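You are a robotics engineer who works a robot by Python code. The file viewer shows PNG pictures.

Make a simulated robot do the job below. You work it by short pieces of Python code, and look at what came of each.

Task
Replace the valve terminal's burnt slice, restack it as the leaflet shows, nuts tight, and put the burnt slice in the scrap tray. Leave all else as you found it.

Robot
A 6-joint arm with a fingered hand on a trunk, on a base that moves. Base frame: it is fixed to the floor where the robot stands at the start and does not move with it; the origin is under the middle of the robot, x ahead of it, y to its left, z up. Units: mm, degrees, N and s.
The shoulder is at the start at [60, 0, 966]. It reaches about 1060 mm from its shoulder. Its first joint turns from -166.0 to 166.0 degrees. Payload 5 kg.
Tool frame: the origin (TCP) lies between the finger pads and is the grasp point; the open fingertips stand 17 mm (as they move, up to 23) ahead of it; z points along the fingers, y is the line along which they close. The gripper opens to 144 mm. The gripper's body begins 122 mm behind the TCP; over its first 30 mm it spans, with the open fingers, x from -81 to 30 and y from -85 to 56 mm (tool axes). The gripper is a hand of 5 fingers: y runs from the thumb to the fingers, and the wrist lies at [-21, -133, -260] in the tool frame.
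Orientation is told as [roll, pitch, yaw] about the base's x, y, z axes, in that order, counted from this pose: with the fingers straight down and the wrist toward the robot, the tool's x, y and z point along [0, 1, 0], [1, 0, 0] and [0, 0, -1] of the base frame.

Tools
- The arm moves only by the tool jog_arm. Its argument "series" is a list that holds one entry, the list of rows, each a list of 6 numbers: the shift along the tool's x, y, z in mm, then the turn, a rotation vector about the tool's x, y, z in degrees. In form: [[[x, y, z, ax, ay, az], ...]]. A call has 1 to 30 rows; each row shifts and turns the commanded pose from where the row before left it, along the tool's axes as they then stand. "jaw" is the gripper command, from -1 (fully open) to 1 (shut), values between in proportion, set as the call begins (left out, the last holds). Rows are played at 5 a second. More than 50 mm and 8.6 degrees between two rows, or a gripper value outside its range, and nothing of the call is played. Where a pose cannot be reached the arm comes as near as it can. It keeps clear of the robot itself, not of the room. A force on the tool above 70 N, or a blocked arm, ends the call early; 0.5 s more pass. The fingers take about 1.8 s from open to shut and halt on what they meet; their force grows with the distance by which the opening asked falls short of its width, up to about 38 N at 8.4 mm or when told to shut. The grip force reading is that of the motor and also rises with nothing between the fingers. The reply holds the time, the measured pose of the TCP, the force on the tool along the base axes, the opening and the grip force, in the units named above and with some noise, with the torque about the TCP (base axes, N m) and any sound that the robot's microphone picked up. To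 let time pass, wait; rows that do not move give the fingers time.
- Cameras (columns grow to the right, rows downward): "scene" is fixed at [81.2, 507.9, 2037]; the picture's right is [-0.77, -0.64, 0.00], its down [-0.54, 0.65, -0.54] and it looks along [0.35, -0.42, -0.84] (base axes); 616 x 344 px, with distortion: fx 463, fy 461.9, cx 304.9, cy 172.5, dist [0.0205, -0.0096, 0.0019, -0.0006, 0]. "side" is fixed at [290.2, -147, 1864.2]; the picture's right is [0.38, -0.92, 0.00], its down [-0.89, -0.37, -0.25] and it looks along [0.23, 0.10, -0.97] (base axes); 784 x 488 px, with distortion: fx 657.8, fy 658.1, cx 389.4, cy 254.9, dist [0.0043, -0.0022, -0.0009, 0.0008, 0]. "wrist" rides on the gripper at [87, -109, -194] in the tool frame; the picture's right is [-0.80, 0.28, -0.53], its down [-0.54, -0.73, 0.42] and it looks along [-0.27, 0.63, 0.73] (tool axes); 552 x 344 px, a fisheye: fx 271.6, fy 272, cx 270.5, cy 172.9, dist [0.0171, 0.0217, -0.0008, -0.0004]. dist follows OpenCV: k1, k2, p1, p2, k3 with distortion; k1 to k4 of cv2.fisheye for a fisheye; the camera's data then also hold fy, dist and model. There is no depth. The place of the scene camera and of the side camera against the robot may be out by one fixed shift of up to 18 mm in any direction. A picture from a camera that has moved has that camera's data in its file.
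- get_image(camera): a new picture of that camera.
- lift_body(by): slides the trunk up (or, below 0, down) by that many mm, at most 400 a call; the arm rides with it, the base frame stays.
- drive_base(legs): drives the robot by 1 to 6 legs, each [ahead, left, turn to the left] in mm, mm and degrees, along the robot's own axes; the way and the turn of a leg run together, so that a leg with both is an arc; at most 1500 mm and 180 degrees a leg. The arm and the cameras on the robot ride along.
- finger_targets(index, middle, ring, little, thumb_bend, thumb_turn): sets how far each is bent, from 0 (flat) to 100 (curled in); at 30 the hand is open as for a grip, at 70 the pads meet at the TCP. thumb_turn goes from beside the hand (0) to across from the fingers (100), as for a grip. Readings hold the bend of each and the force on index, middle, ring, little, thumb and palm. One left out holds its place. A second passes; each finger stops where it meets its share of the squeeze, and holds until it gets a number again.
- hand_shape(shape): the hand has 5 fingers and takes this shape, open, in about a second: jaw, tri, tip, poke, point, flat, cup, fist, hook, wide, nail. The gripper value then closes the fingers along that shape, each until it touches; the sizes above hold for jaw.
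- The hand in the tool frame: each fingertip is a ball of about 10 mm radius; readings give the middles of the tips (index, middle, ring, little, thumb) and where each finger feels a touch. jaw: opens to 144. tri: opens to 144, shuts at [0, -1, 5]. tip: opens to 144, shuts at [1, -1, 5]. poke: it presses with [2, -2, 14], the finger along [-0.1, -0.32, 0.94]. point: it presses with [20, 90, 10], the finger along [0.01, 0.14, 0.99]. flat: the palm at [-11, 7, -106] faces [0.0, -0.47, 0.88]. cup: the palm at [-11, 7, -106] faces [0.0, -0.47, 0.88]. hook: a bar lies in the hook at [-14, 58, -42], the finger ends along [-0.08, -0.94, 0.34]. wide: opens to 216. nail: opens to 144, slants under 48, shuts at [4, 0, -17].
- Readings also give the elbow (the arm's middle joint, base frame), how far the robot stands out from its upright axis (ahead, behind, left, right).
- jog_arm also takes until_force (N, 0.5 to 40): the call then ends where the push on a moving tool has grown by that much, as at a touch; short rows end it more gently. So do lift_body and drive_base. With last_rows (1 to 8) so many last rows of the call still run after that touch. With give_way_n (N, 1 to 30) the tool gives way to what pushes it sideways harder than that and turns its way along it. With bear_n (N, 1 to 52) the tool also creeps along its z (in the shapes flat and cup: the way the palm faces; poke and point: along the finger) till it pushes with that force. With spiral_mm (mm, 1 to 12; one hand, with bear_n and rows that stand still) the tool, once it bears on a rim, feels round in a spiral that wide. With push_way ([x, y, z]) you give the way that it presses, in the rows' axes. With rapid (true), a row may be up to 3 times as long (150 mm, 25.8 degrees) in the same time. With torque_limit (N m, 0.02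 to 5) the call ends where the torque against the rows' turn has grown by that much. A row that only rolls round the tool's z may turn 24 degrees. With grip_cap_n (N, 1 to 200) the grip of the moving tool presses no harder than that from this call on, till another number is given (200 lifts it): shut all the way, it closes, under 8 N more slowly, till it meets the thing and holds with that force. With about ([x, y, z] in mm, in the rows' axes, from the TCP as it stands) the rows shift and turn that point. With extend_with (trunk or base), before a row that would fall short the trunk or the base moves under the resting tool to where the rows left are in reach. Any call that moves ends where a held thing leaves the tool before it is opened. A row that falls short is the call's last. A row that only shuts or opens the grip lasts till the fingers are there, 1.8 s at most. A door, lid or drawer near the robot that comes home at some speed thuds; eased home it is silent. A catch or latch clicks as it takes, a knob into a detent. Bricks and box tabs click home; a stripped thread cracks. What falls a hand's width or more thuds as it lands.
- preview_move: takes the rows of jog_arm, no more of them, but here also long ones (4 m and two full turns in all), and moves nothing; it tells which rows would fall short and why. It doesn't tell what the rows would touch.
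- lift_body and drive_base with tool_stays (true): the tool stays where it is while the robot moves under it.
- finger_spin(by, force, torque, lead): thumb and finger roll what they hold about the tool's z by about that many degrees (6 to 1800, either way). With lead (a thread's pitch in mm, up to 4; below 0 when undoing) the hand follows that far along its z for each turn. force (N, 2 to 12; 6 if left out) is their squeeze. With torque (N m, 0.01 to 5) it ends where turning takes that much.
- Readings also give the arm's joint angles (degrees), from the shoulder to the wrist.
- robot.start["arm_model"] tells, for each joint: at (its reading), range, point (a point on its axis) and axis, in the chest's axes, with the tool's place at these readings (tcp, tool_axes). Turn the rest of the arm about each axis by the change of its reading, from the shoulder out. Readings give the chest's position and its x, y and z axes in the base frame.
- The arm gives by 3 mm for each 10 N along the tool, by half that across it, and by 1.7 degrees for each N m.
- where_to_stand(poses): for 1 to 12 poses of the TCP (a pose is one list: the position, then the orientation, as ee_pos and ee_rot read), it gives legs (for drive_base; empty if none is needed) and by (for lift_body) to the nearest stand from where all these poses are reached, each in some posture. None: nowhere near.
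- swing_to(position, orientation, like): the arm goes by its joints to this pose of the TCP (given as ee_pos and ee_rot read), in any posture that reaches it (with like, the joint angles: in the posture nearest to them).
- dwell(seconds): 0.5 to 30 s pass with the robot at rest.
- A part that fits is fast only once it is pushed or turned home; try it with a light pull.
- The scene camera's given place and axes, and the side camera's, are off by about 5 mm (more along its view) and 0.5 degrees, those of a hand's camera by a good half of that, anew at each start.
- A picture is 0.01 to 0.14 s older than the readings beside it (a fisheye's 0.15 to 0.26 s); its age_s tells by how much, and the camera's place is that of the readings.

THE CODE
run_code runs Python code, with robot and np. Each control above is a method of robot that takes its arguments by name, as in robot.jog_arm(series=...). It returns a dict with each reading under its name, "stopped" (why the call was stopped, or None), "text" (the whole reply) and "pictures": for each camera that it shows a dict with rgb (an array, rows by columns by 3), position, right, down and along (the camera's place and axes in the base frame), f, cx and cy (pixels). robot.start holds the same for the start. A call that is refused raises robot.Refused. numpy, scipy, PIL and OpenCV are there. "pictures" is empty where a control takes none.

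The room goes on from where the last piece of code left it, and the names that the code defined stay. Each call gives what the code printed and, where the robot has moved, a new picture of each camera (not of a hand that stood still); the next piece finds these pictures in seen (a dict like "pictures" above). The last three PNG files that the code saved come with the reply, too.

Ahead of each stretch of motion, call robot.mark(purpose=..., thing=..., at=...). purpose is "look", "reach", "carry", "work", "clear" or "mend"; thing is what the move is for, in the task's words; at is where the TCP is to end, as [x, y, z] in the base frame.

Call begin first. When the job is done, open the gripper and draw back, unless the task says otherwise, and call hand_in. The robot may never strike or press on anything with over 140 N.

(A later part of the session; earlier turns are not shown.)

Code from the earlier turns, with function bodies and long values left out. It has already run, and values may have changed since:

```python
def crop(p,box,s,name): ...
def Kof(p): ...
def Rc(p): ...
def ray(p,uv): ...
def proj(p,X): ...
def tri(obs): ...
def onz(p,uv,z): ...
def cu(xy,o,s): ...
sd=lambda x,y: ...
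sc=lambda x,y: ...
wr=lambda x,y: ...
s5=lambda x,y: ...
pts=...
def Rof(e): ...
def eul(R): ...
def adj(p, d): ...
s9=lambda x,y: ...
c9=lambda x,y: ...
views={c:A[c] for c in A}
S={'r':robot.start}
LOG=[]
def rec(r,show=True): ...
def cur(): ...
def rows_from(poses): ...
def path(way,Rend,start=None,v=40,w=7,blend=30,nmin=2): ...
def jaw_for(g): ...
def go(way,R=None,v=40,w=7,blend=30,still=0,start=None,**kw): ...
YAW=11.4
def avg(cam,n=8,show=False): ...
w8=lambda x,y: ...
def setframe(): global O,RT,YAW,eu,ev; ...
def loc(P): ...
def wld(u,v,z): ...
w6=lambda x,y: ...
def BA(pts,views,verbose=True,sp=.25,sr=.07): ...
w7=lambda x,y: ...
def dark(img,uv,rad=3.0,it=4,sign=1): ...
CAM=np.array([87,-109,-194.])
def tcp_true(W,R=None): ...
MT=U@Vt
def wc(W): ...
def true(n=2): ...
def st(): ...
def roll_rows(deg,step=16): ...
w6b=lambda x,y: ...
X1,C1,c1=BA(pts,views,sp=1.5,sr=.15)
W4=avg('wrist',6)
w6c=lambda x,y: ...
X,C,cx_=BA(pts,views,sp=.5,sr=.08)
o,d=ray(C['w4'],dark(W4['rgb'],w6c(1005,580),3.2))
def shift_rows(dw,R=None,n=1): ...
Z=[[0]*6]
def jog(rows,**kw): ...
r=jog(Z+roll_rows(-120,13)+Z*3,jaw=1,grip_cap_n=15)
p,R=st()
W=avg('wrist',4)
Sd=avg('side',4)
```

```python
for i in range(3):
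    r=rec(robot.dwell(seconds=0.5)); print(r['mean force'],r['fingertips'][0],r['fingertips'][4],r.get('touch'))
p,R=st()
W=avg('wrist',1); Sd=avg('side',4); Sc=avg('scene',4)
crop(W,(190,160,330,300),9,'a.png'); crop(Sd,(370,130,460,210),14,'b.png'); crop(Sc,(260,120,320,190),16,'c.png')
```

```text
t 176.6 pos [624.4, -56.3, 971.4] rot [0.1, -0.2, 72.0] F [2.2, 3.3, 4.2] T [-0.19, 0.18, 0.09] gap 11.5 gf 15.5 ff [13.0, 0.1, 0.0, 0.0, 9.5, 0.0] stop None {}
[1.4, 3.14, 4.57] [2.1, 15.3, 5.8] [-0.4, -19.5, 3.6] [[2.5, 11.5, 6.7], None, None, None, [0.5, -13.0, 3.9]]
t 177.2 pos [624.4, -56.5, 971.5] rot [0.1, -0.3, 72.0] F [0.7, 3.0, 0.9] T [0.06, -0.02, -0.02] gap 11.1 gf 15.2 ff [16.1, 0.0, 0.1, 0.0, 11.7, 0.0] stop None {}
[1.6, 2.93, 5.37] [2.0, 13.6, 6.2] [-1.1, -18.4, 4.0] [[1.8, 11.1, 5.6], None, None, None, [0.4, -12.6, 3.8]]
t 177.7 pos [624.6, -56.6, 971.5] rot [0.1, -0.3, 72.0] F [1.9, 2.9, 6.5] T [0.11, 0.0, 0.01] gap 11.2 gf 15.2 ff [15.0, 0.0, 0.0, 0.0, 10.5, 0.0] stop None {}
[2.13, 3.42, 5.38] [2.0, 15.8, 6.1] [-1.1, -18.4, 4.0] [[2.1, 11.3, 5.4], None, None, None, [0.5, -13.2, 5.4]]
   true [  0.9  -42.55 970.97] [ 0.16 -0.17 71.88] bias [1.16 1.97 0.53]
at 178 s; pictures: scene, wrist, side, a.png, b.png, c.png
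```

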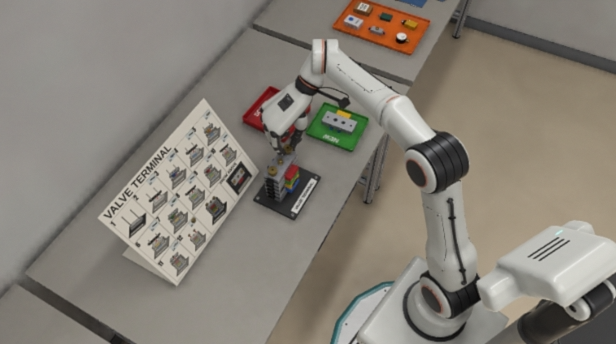

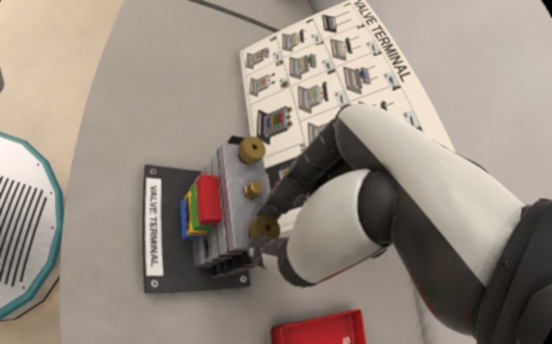

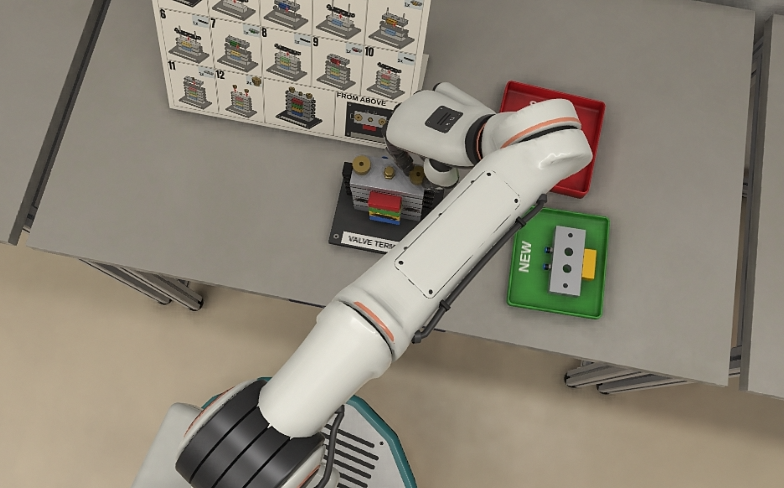

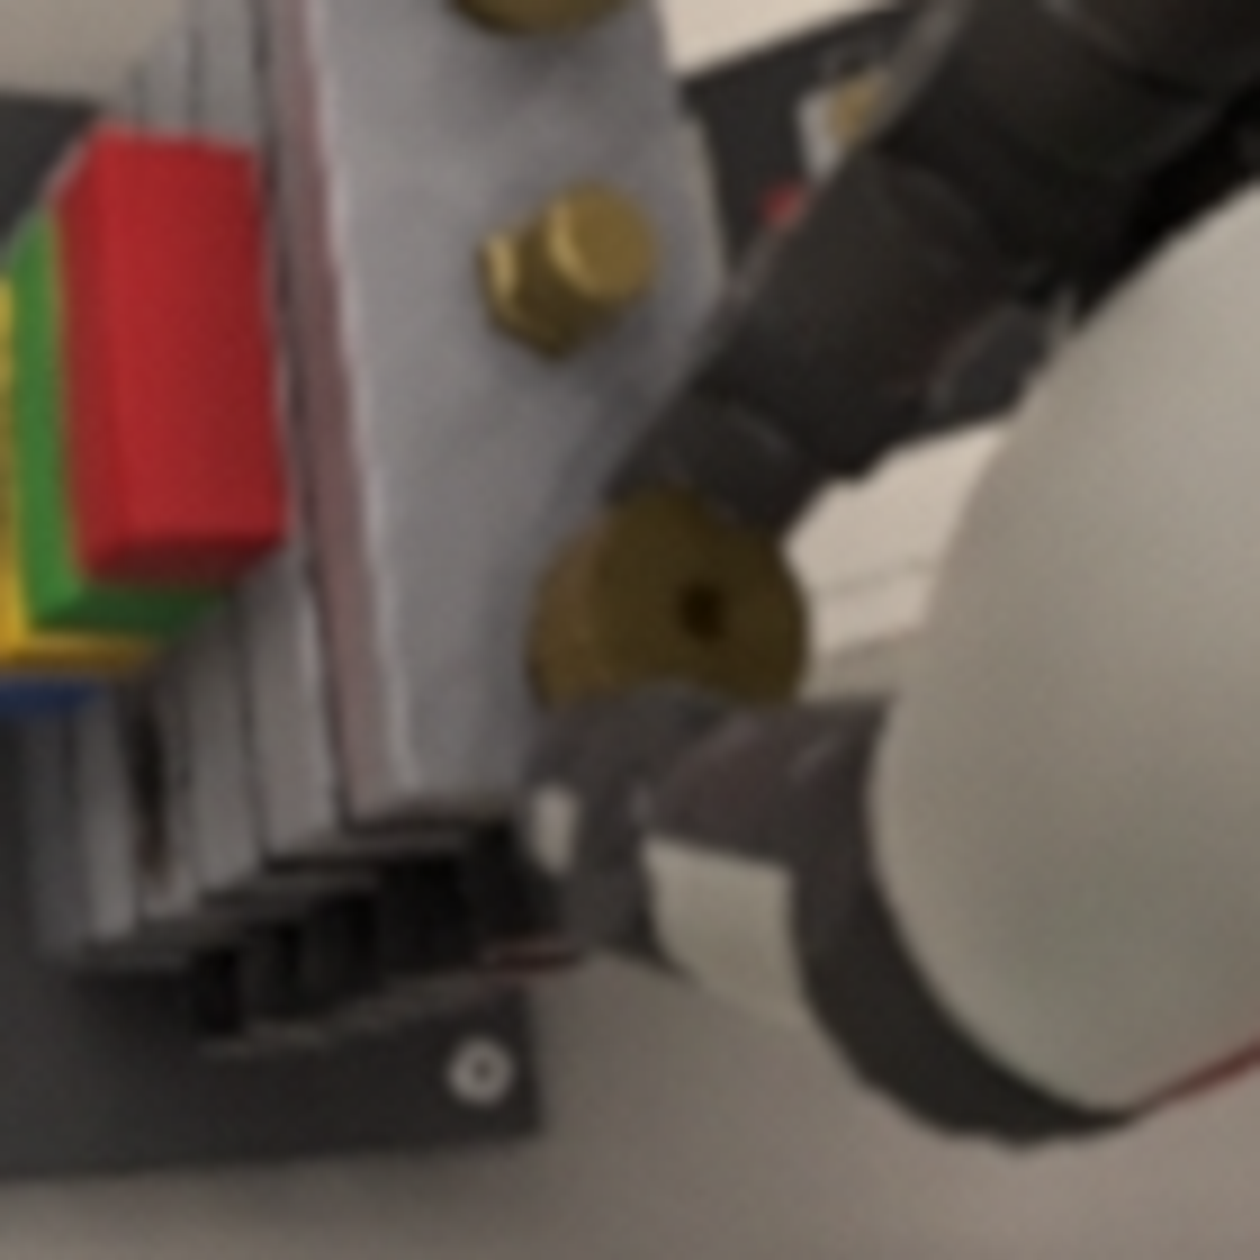

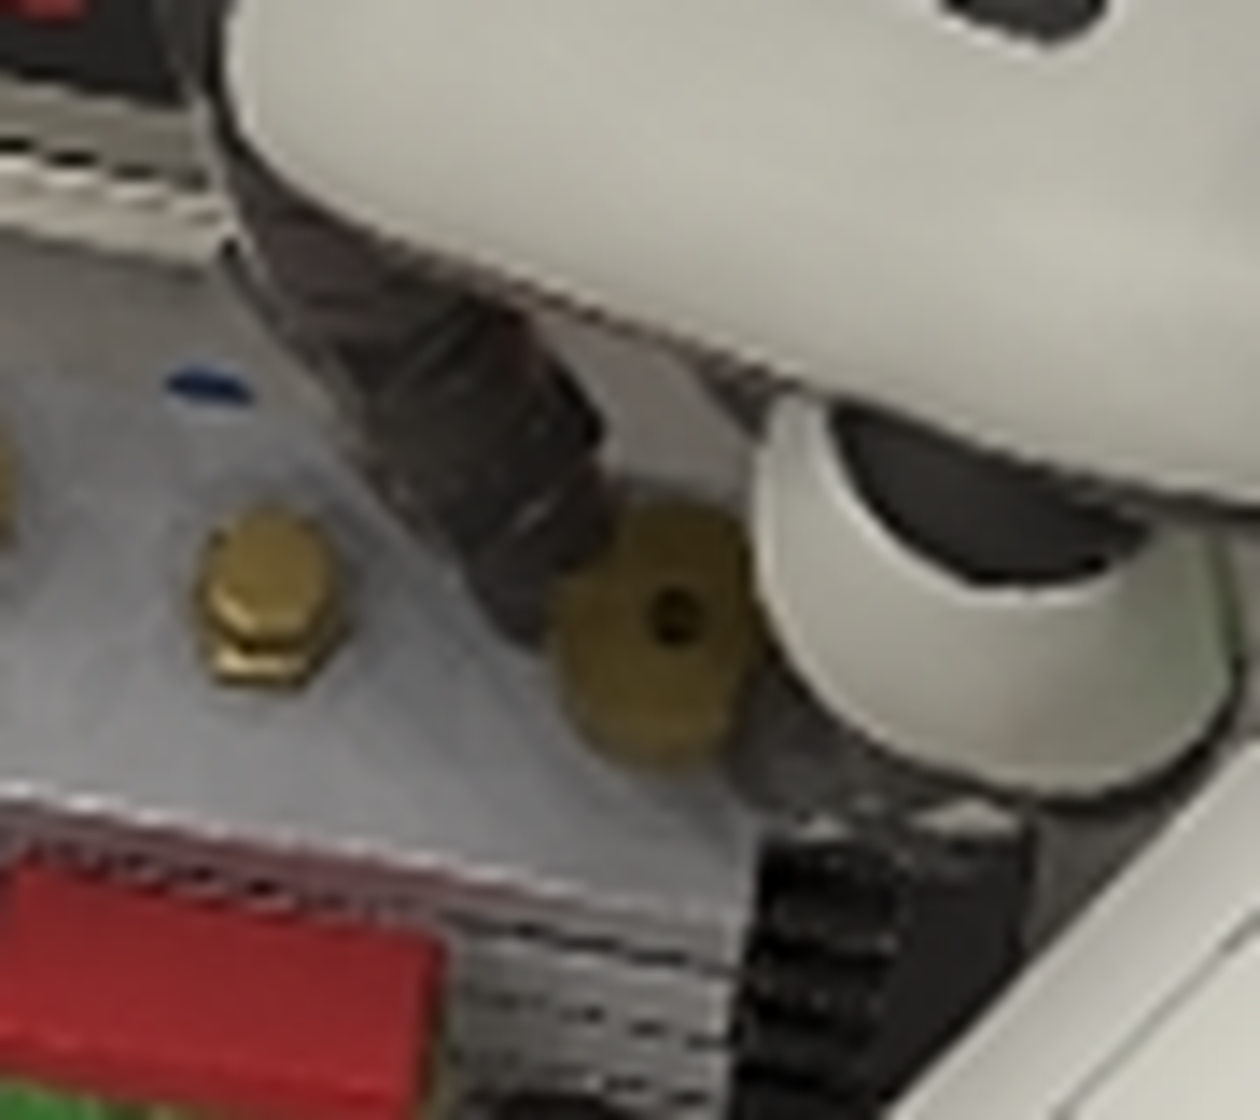

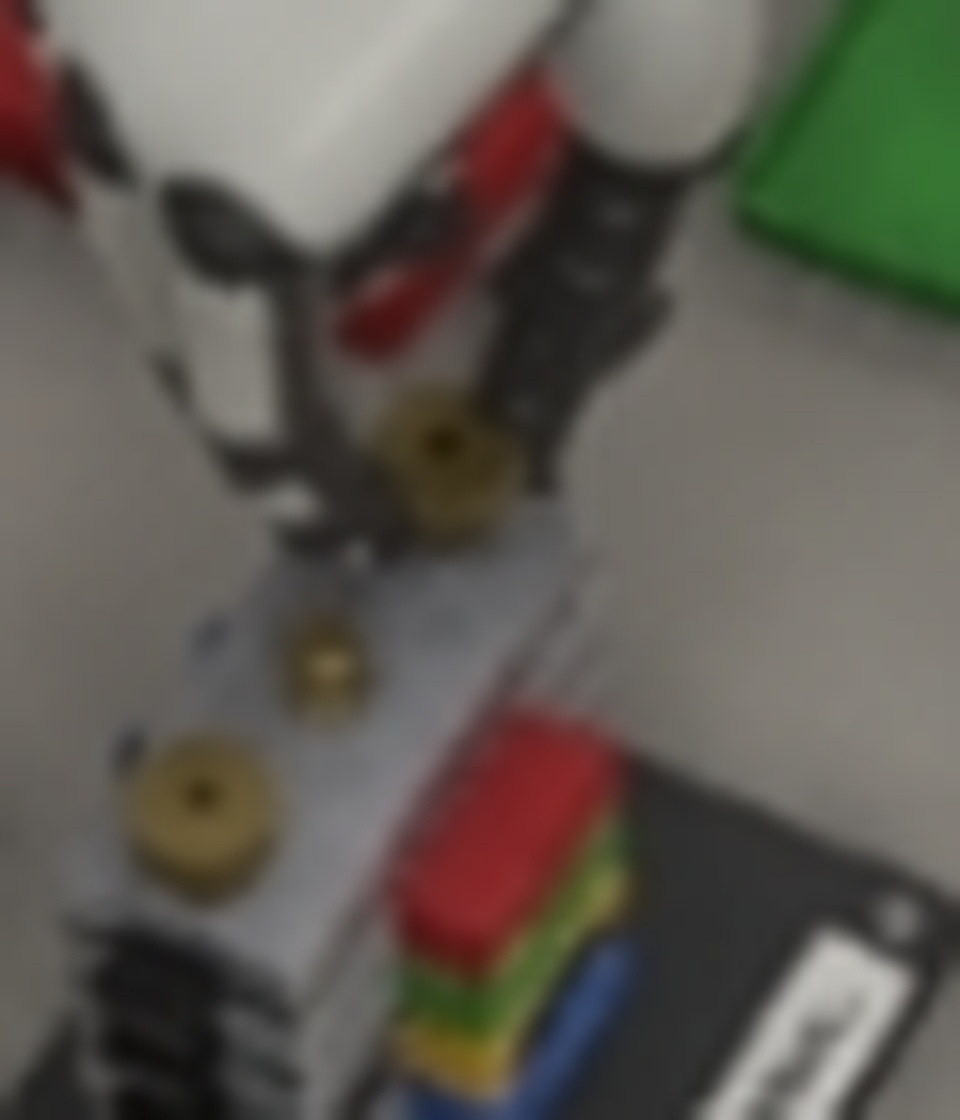

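```python
r=jog(Z+[[0,0,-1.5,0,0,0]]*2+Z*4,jaw=1,grip_cap_n=8); print(r.get('mean force'),r['fingertips'][0],r['fingertips'][4],r.get('touch'))
p,R=st()
def nutpos(guessw=(266.5,228),guesss=(417.9,173.5),n=3):
    W=avg('wrist',n); Sd=avg('side',n)
    b=dark(W['rgb'],guessw,3.5); a1=dark(Sd['rgb'],guesss); P_,e=tri([(C['side'],a1),(wc(W),b)]); print('nut',b,a1,loc(P_),e); return W,Sd
W,Sd=nutpos(); crop(W,(190,160,330,300),9,'a.png')
```

```text
t 179.3 pos [623.6, -56.9, 971.4] rot [0.2, -0.1, 72.0] F [1.8, 3.4, -0.7] T [0.0, 0.0, -0.05] gap 8.7 gf 7.5 ff [10.1, 0.0, 0.0, 0.1, 6.7, 0.0] stop None {}
[2.43, 3.34, -0.82] [2.0, 14.7, 6.9] [-1.1, -18.4, 4.0] [[1.0, 12.6, 7.5], None, None, None, [0.2, -11.5, 4.0]]
   true [  1.23 -42.01 971.2 ] [ 0.29 -0.02 71.89] bias [-0.06  1.07  0.2 ]
nut [267.61 227.27] [417.77 173.62] [ -1.89 -41.68 974.44] [[-0.2, 0.1], [0.3, 0.3]]
at 179 s; pictures: scene, wrist, side, a.png
```

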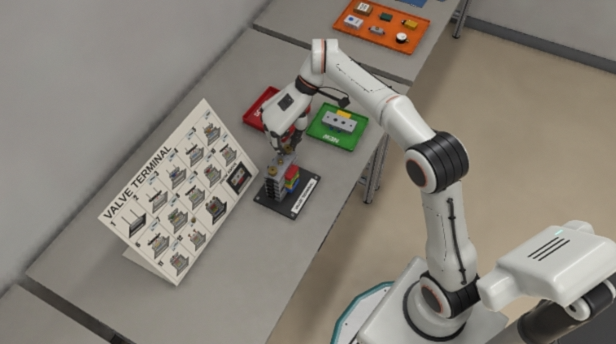

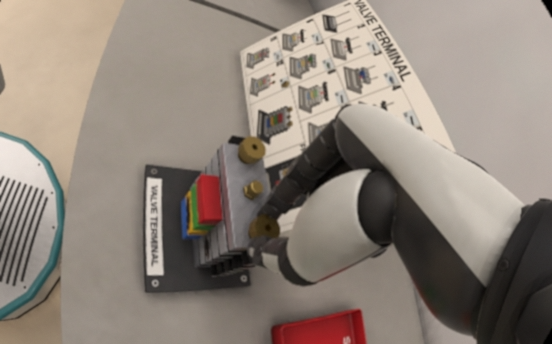

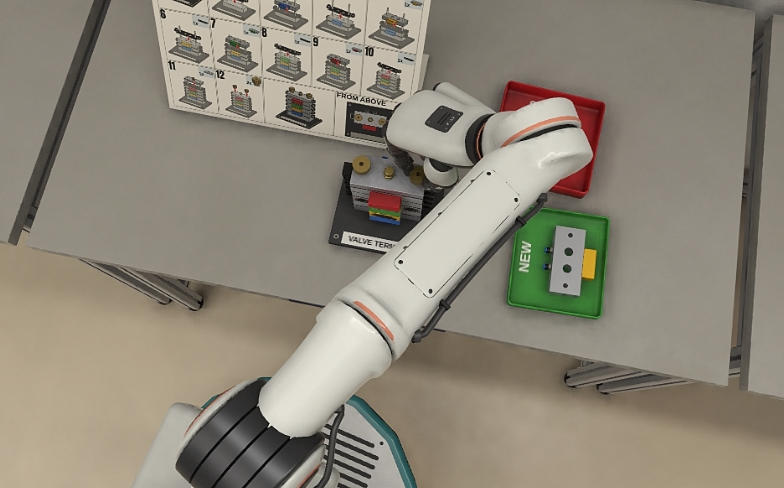

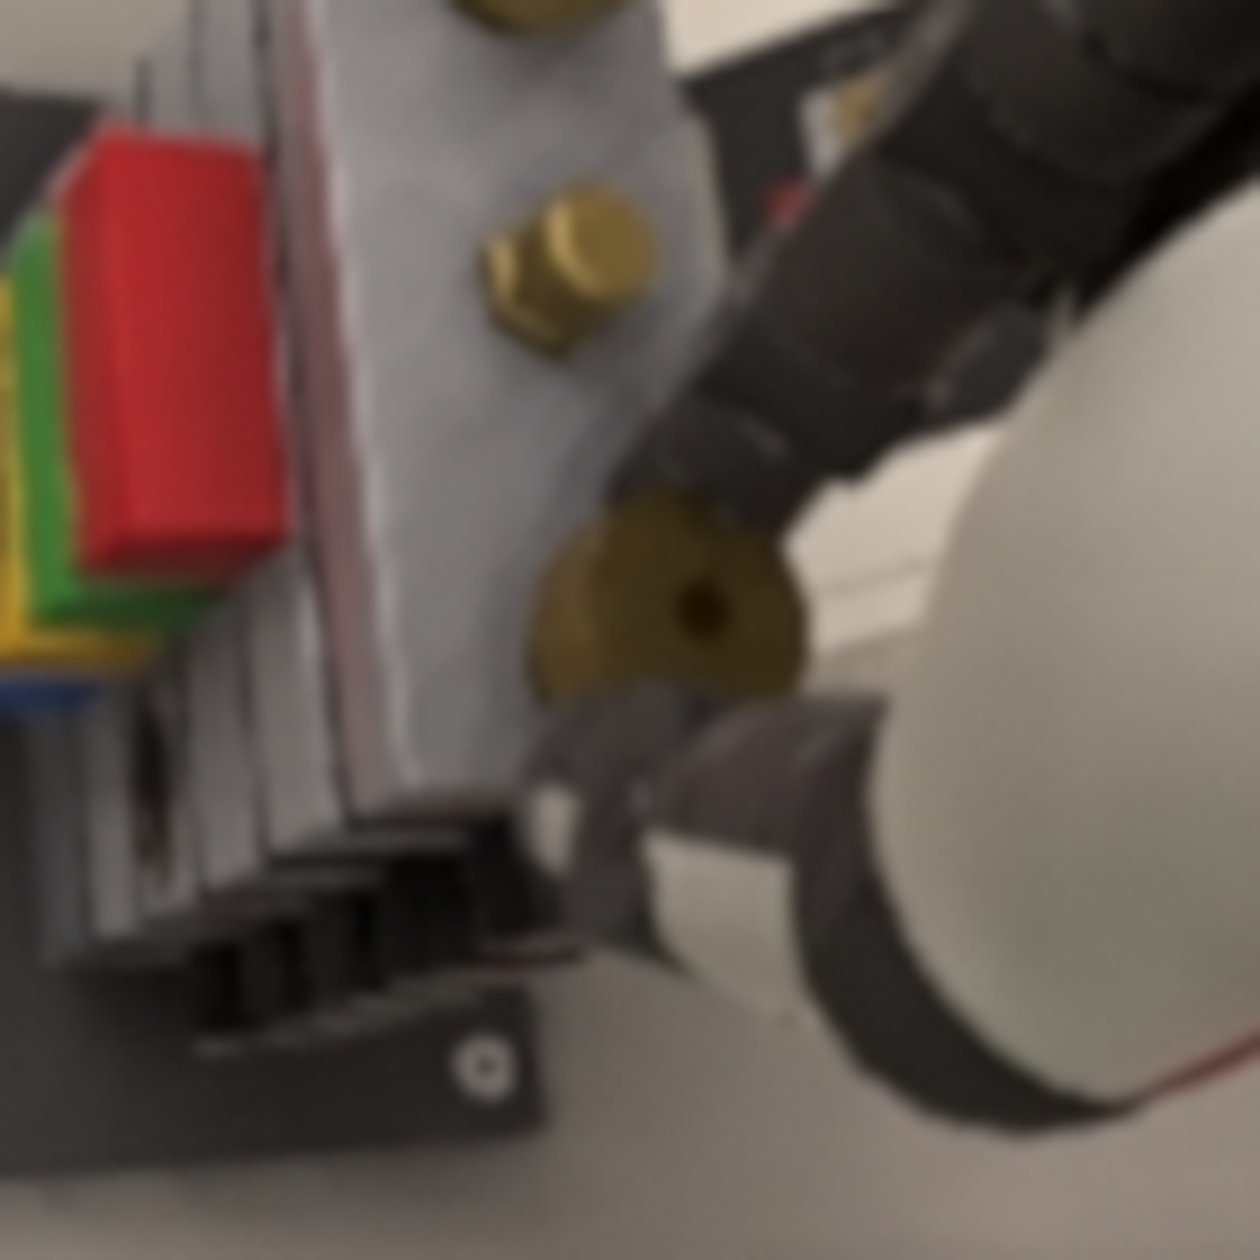

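```python
r=jog([[0,0,-1.5,0,0,0]]*2+Z*4); print(r.get('mean force'),r['fingertips'][0],r['fingertips'][4],r.get('touch'))
p,R=st()
W,Sd=nutpos(); crop(W,(190,160,330,300),9,'a.png')
```

```text
t 180.6 pos [623.8, -56.1, 972.0] rot [0.2, 0.0, 71.9] F [3.8, 1.6, -4.7] T [0.01, 0.01, 0.01] gap 8.1 gf 7.9 ff [9.3, 0.0, 0.1, 0.0, 6.2, 0.0] stop None {}
[2.9, 2.45, -4.25] [2.0, 14.7, 6.9] [-1.1, -18.4, 4.0] [[1.4, 11.5, 7.8], None, None, None, [0.5, -12.1, 3.4]]
   true [  1.42 -43.85 972.25] [ 0.26 -0.02 71.77] bias [-0.41  3.63 -0.25]
nut [267.35 227.63] [417.79 173.64] [ -0.21 -42.22 971.71] [[0.3, -0.2], [-0.4, -0.3]]
at 181 s; pictures: scene, wrist, side, a.png
```

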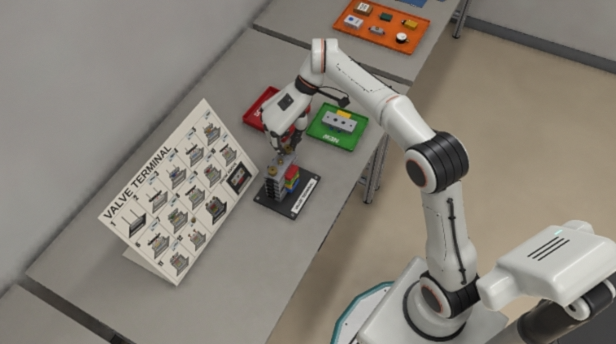

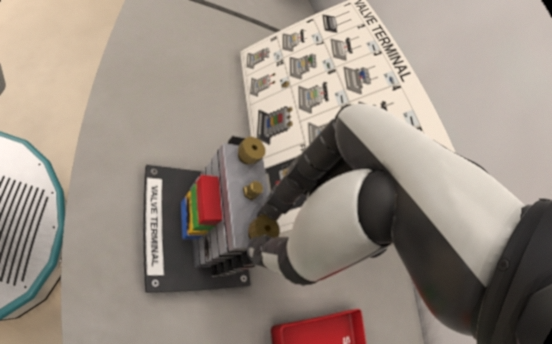

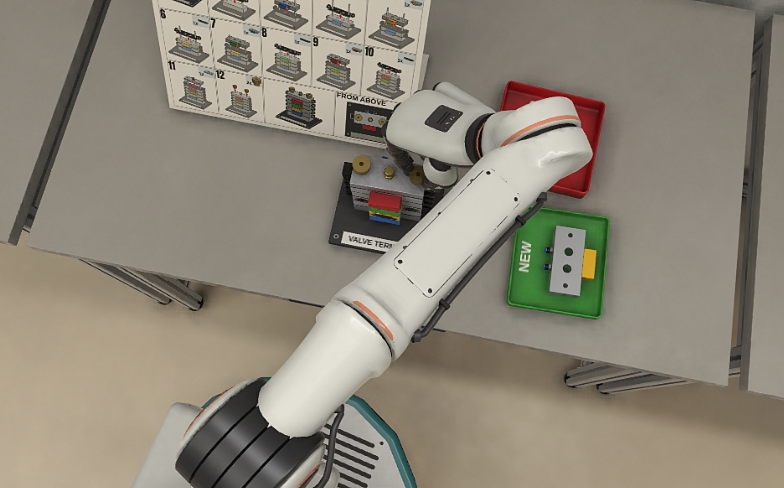

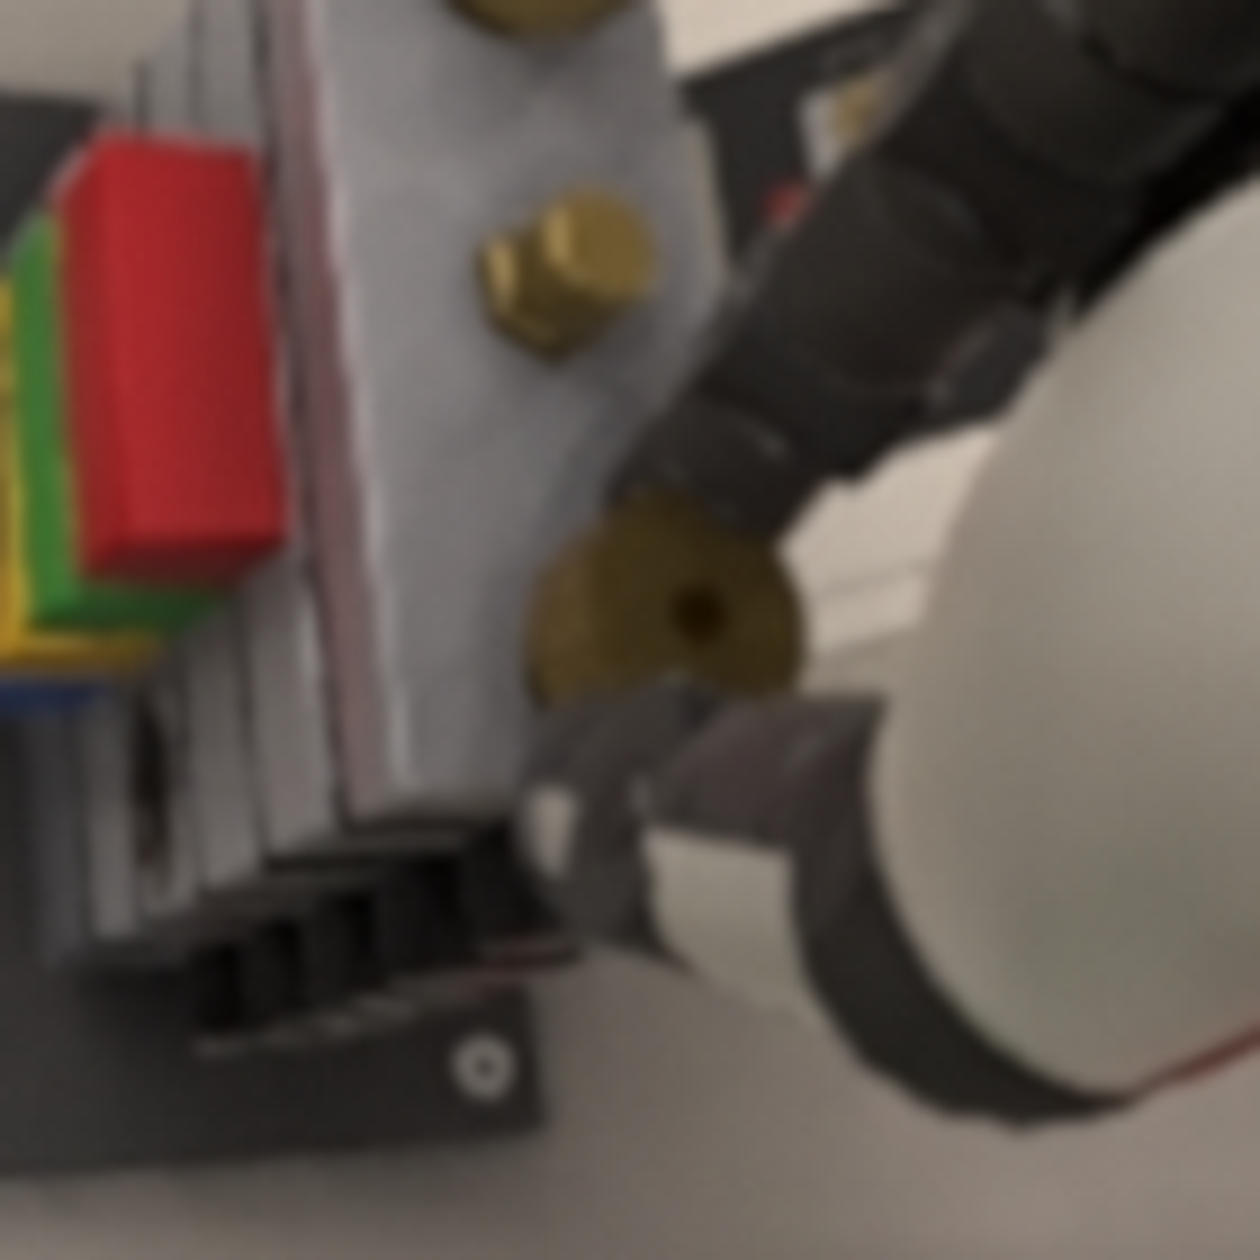

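```python
def helix(deg,dz,step=8.5):
    n=int(np.ceil(abs(deg)/step)); w=np.r_[.5,np.ones(n-1),.5]; w/=w.sum()
    return [[0,0,float(dz*a),0,0,float(deg*a)] for a in w]
def info(r): print('    mF',r.get('mean force'),'tips',r['fingertips'][0],r['fingertips'][4],'touch',r.get('touch'))
def undo_stroke(down=3.7,up=4.0,cap=8,deg=120):
    jog(Z+[[0,0,down,0,0,0]]+roll_rows(deg,20),jaw=jaw_for(36))
    r=jog(Z+helix(-deg,-up)+Z*3,jaw=1,grip_cap_n=cap); info(r); return r
r=undo_stroke(down=5.0)
W,Sd=nutpos(); crop(W,(190,160,330,300),9,'a.png')
```

```text
t 185.3 pos [624.5, -58.3, 971.1] rot [0.6, -0.4, -48.4] F [0.1, 1.0, 0.1] T [0.01, 0.0, -0.03] gap 35.0 gf 0.1 ff [0.0, 0.1, 0.0, 0.0, 0.0, 0.1] stop None {}
t 190.6 pos [624.1, -57.0, 973.2] rot [-0.2, -0.1, 71.8] F [-3.7, 4.9, -4.5] T [0.05, 0.02, -0.03] gap 11.8 gf 8.4 ff [10.3, 0.1, 0.0, 0.1, 6.7, 0.0] stop None {}
    mF [-3.72, 4.47, -4.28] tips [2.9, 14.7, 5.7] [-1.2, -19.3, 4.4] touch [[1.7, 10.5, 6.1], None, None, None, [-0.7, -12.6, 4.0]]
nut [267.55 228.4 ] [417.87 173.55] [ -2.94 -42.13 977.98] [[-0.0, 0.0], [0.1, 0.1]]
at 191 s; pictures: scene, wrist, side, a.png
```

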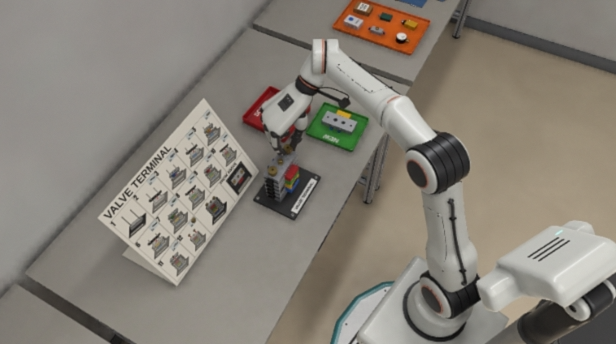

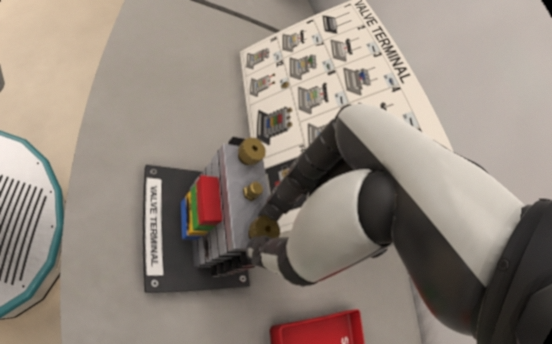

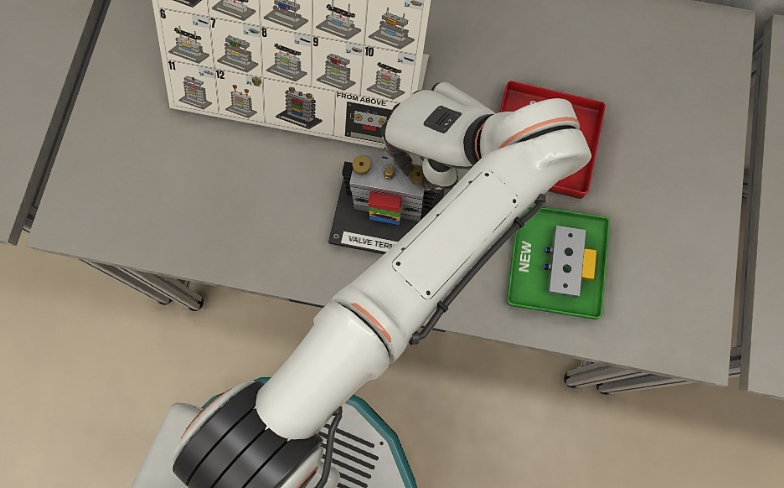

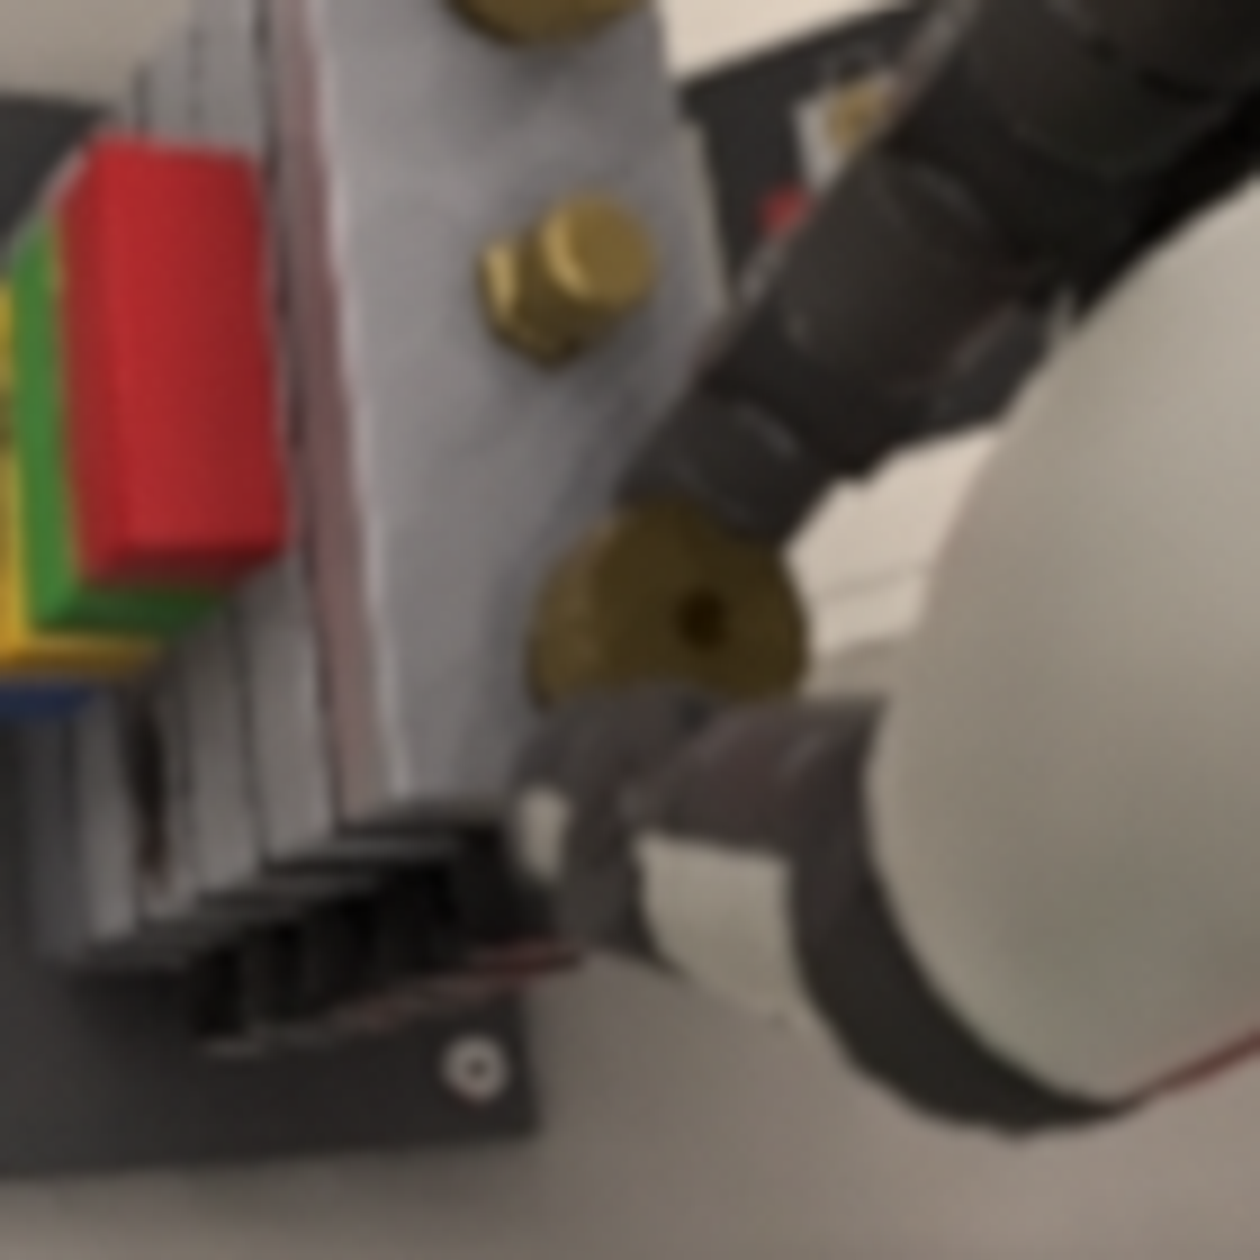

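```python
def from_ee(W,l):
    q=dict(W); p=np.array(l['ee_pos'],float); R=Rof(l['ee_rot']); q['position']=p+R@CAM; q['right'],q['down'],q['along']=MT@R.T; return q
tl={l['time']:l for l in LOG}
W5=avg('wrist',6)
for n in ('nutL','FL','FR','BR'):
    u=proj(wc(W5),X[n])[0]; print(n,(u+.5-[120,130])*7)
crop(W5,(120,130,300,310),7,'a.png')
EE={'wrist':robot.start,'w1':LOG[1],'w2':LOG[2],'w3':tl[76.2],'w4':tl[171.1],'w5':S['r']}
```

```text
nutL [936.71 137.16]
FL [230.39 300.19]
FR [ 237.01 1082.27]
BR [ 855.41 1050.74]
at 191 s; pictures: a.png
```

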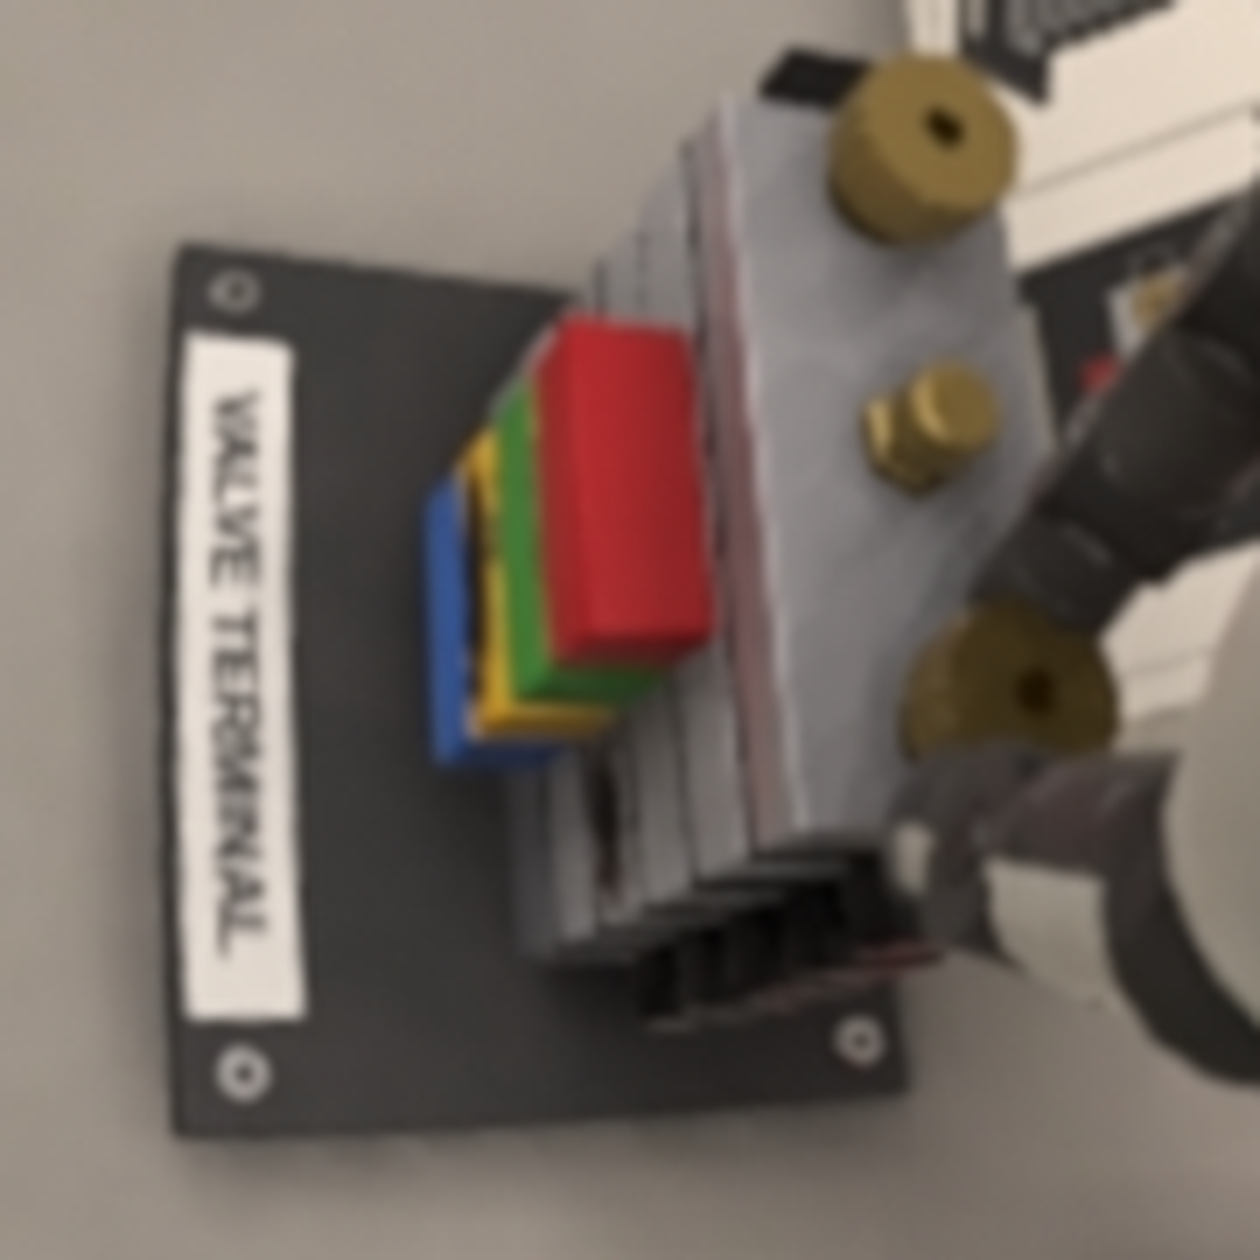

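```python
w7b=lambda x,y:cu((x,y),(120,130),7)
views['w5']=W5
for n,xy in dict(nutL=(943,126),FL=(234,290),FR=(244,1073),BR=(860,1040)).items(): pts[n]['w5']=w7b(*xy)
print('reported cam poses'); Xa,Ca,ca=BA(pts,views,sp=.5,sr=.08)
viewsE={c:(from_ee(v,EE[c]) if c in EE else v) for c,v in views.items()}
print('ee-based'); Xb,Cb,cb=BA(pts,viewsE,sp=.5,sr=.08)
```

```text
reported cam poses
[-2.48 -8.06 -4.27 -0.49 -0.4   0.73  0.09 -0.46  0.17  0.86  1.81  1.23 -0.36 -0.19 -0.3  -1.63  1.32 -2.33  0.07 -0.19  0.25] 21.87947270613421
[[ 0.12 -0.17 -0.32  0.05 -0.02  0.01]
 [-0.35  0.45  0.13 -0.02 -0.01  0.03]
 [ 0.28 -0.67  0.04  0.08  0.04 -0.06]
 [ 0.32 -0.22  0.06  0.07  0.01  0.01]
 [-0.04  0.13  0.07 -0.06 -0.01  0.02]
 [-0.42  0.52 -0.07 -0.13 -0.03  0.02]]
nutL [605.66  24.56 968.87] {'side': [0.0, -0.0], 'scene': [-0.0, 0.0], 'wrist': [-0.0, 0.0], 'w1': [-0.1, 0.1], 'w2': [-0.1, -0.1], 'w3': [0.1, 0.1], 'w4': [0.0, -0.1], 'w5': [-0.0, 0.0]}
nutR [622.32 -57.8  968.82] {'side': [0.1, -0.1], 'scene': [0.1, -0.0], 'wrist': [-0.1, -0.1], 'w1': [-0.0, 0.1], 'w2': [0.0, -0.0]}
FL [524.77  41.18 826.15] {'side': [-0.0, 0.1], 'scene': [0.1, -0.0], 'wrist': [-0.1, -0.2], 'w1': [0.1, -0.1], 'w2': [-0.0, 0.0], 'w3': [-0.1, -0.1], 'w5': [0.1, 0.1]}
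FR [ 554.31 -103.99  826.18] {'side': [0.0, 0.1], 'scene': [-0.1, -0.0], 'wrist': [0.1, -0.1], 'w1': [-0.1, -0.0], 'w2': [0.1, -0.0], 'w3': [0.0, 0.1], 'w4': [-0.1, 0.1], 'w5': [-0.2, -0.1]}
BR [671.88 -80.12 826.21] {'side': [0.0, -0.1], 'wrist': [-0.0, 0.3], 'w3': [0.0, -0.1], 'w4': [0.0, 0.0], 'w5': [0.0, 0.1]}
epFL [580.04  32.13 946.75] {'side': [0.0, -0.1], 'scene': [0.2, 0.5], 'wrist': [-0.6, -0.6], 'w1': [0.1, 0.0], 'w2': [0.1, 0.1], 'w3': [-0.0, 0.2]}
epFR [601.59 -74.02 946.75] {'side': [-0.6, -0.1], 'scene': [0.2, -0.5], 'wrist': [1.0, 0.8], 'w1': [0.0, 0.0], 'w3': [0.0, -0.3]}
newfar [ 669.99 -308.32  838.44] {'side': [0.0, 0.0], 'scene': [-0.1, -0.0], 'wrist': [-0.1, 0.1]}
newnear [ 588.44 -328.1   838.43] {'side': [-0.1, -0.0], 'scene': [0.0, -0.0], 'wrist': [0.1, -0.0]}
newb1 [ 642.72 -315.01  838.42] {'side': [-0.0, 0.0], 'scene': [0.1, 0.0], 'wrist': [0.1, -0.1]}
newb2 [ 615.65 -321.56  838.43] {'side': [-0.0, -0.0], 'scene': [0.0, 0.1], 'wrist': [0.1, 0.0]}
leafBR [707.2  -10.18 820.51] {'side': [-0.2, 0.1], 'scene': [0.0, -0.2], 'w1': [-0.1, 0.4], 'w4': [-0.2, -0.3]}
leafBL [624.8  401.31 820.51] {'side': [0.1, -0.2], 'scene': [0.0, -0.0], 'w1': [-0.2, 0.1]}
leafTR [ 854.75   19.05 1080.23] {'w1': [0.0, 0.0], 'scene': [-0.0, 0.1]}
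ecoilL [565.61  -2.17 930.33] {'w1': [0.8, -0.6], 'side': [-0.2, 1.0], 'wrist': [-0.7, -0.1]}
BL [642.61  65.11 826.2 ] {'w4': [0.0, 0.0], 'scene': [-0.1, 0.0]}
ee-based
[-2.36 -5.38 -4.61 -0.76 -0.89  2.06  0.15 -0.41  0.25 -0.07  2.08  0.93 -0.35 -0.03 -0.21 -1.72  1.55 -2.78 -0.04 -0.06  0.31] 23.375762520668793
[[ 0.16 -0.12 -0.12  0.03  0.04 -0.  ]
 [-0.27  0.13  0.14  0.04 -0.03  0.01]
 [ 0.64 -0.12 -0.99 -0.04  0.02 -0.06]
 [-0.03  0.62  0.75 -0.03  0.01  0.04]
 [-0.11 -0.14 -0.02  0.   -0.01  0.04]
 [-0.4  -0.22  0.01 -0.   -0.03 -0.  ]]
nutL [606.02  25.23 969.7 ] {'side': [0.0, -0.0], 'scene': [-0.0, 0.0], 'wrist': [-0.0, 0.0], 'w1': [-0.1, 0.1], 'w2': [-0.0, -0.1], 'w3': [0.0, 0.3], 'w4': [-0.0, -0.0], 'w5': [-0.0, -0.1]}
nutR [622.5  -56.92 969.62] {'side': [0.0, -0.1], 'scene': [0.1, 0.0], 'wrist': [-0.2, -0.1], 'w1': [-0.0, 0.0], 'w2': [0.1, 0.0]}
FL [525.45  41.83 826.9 ] {'side': [-0.0, 0.1], 'scene': [0.1, -0.1], 'wrist': [-0.0, -0.2], 'w1': [0.0, -0.1], 'w2': [-0.2, 0.1], 'w3': [0.0, -0.0], 'w5': [0.1, 0.2]}
FR [ 554.64 -103.29  826.91] {'side': [0.0, 0.1], 'scene': [-0.1, -0.0], 'wrist': [0.2, -0.0], 'w1': [-0.0, -0.1], 'w2': [0.2, 0.1], 'w3': [0.1, -0.0], 'w4': [-0.1, 0.2], 'w5': [-0.1, -0.1]}
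BR [672.32 -79.65 826.92] {'side': [0.0, -0.2], 'wrist': [0.0, 0.3], 'w3': [-0.1, -0.2], 'w4': [0.1, -0.1], 'w5': [-0.0, -0.0]}
epFL [580.46  32.83 947.67] {'side': [0.0, -0.1], 'scene': [0.2, 0.4], 'wrist': [-0.5, -0.6], 'w1': [0.1, 0.1], 'w2': [0.0, 0.0], 'w3': [0.0, 0.4]}
epFR [601.81 -73.2  947.67] {'side': [-0.6, -0.1], 'scene': [0.2, -0.5], 'wrist': [1.0, 0.8], 'w1': [0.1, 0.0], 'w3': [-0.0, -0.4]}
newfar [ 670.   -307.78  839.2 ] {'side': [0.0, 0.0], 'scene': [-0.1, -0.0], 'wrist': [-0.1, 0.1]}
newnear [ 588.4  -327.37  839.18] {'side': [-0.1, 0.0], 'scene': [0.0, -0.0], 'wrist': [0.1, -0.0]}
newb1 [ 642.71 -314.4   839.18] {'side': [-0.0, 0.0], 'scene': [0.1, 0.0], 'wrist': [0.1, -0.1]}
newb2 [ 615.63 -320.89  839.19] {'side': [-0.0, -0.0], 'scene': [0.0, 0.1], 'wrist': [0.0, 0.0]}
leafBR [707.95  -9.99 820.12] {'side': [-0.1, 0.2], 'scene': [0.0, -0.1], 'w1': [-0.2, 0.3], 'w4': [-0.2, -0.4]}
leafBL [626.55 401.37 820.12] {'side': [0.3, -0.2], 'scene': [-0.0, -0.1], 'w1': [-0.5, 0.0]}
leafTR [ 855.3    19.08 1080.27] {'w1': [0.1, 0.0], 'scene': [-0.0, 0.1]}
ecoilL [566.08  -1.35 931.06] {'w1': [0.8, -0.6], 'side': [-0.2, 0.9], 'wrist': [-0.7, -0.1]}
BL [642.9   65.66 827.43] {'w4': [0.0, 0.0], 'scene': [-0.1, 0.0]}
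at 191 s; pictures: none, as the robot has not moved
```

```python
def mixv(W,l):
    a=from_ee(W,l); q=dict(W); q['position']=(a['position']+W['position'])/2
    U,_,Vt=np.linalg.svd(Rc(a)+Rc(W)); q['right'],q['down'],q['along']=U@Vt; return q
viewsM={c:(mixv(v,EE[c]) if c in EE else v) for c,v in views.items()}
X,C,cx_=BA(pts,viewsM,False,sp=.5,sr=.06); setframe(); print(O,YAW,loc(X['nutL']),cx_[15:21])
def wc(W): return adj(mixv(W,S['r']),cx_[15:21])
def side_rise(n=2,g=(417.9,173.3),ref=174.12):
    a=dark(avg('side',n)['rgb'],g); return a,(ref-a[1])/.283
def undo_stroke(down=3.6,up=4.0,cap=8,back=130,deg=130):
    jog(Z+[[0,0,down,0,0,0]]+roll_rows(back,20),jaw=jaw_for(35))
    r=jog(Z+helix(-deg,-up)+Z*3,jaw=1,grip_cap_n=cap); info(r); return r
NS=2
for i in range(4):
    r=undo_stroke(back=125 if i==0 else 130); NS+=1
    print('   ',NS,side_rise())
    if r['stopped'] or r['mean force'][2]>-1.8: break
W=avg('wrist',3); crop(W,(190,160,330,300),9,'a.png')
```

```text
[614.08 -16.22   0.  ] 11.37541341076812 [  0.    41.96 969.2 ] [-1.74  1.49 -2.59  0.01 -0.13  0.29]
t 195.2 pos [623.5, -56.2, 971.6] rot [0.4, -0.1, -53.2] F [0.0, -0.1, 0.6] T [0.03, 0.02, 0.01] gap 37.1 gf 0.1 ff [0.0, 0.1, 0.0, 0.1, 0.0, 0.0] stop None {}
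t 200.1 pos [623.1, -55.7, 972.8] rot [0.0, 0.0, 77.1] F [-3.0, 3.5, -2.1] T [0.02, 0.0, -0.05] gap 23.1 gf 7.7 ff [7.9, 0.0, 0.1, 0.0, 5.5, 0.0] stop None {}
    mF [-2.93, 3.31, -3.01] tips [1.1, 18.7, 5.3] [-0.7, -20.6, 3.2] touch [[1.4, 11.7, 5.2], None, None, None, [-1.4, -12.2, 3.0]]
    3 (array([417.85, 173.5 ]), np.float64(2.1805941872893344))
t 205.1 pos [624.0, -58.3, 972.0] rot [0.3, -0.4, -53.4] F [0.1, 0.4, 0.4] T [-0.02, -0.06, -0.03] gap 32.5 gf 0.1 ff [0.1, 0.1, 0.0, 0.0, 0.0, 0.0] stop None {}
t 210.2 pos [622.5, -56.8, 973.6] rot [-0.2, 0.1, 76.7] F [-1.2, 4.2, 0.6] T [0.04, -0.03, -0.07] gap 18.2 gf 7.5 ff [8.6, 0.1, 0.0, 0.0, 5.3, 0.0] stop None {}
    mF [-1.71, 4.04, -0.76] tips [1.6, 19.5, 6.0] [0.4, -20.8, 4.0] touch [[2.1, 13.5, 6.3], None, None, None, [-1.1, -11.5, 4.1]]
    4 (array([417.7 , 173.38]), np.float64(2.606526709623819))
at 210 s; pictures: scene, wrist, side, a.png
```

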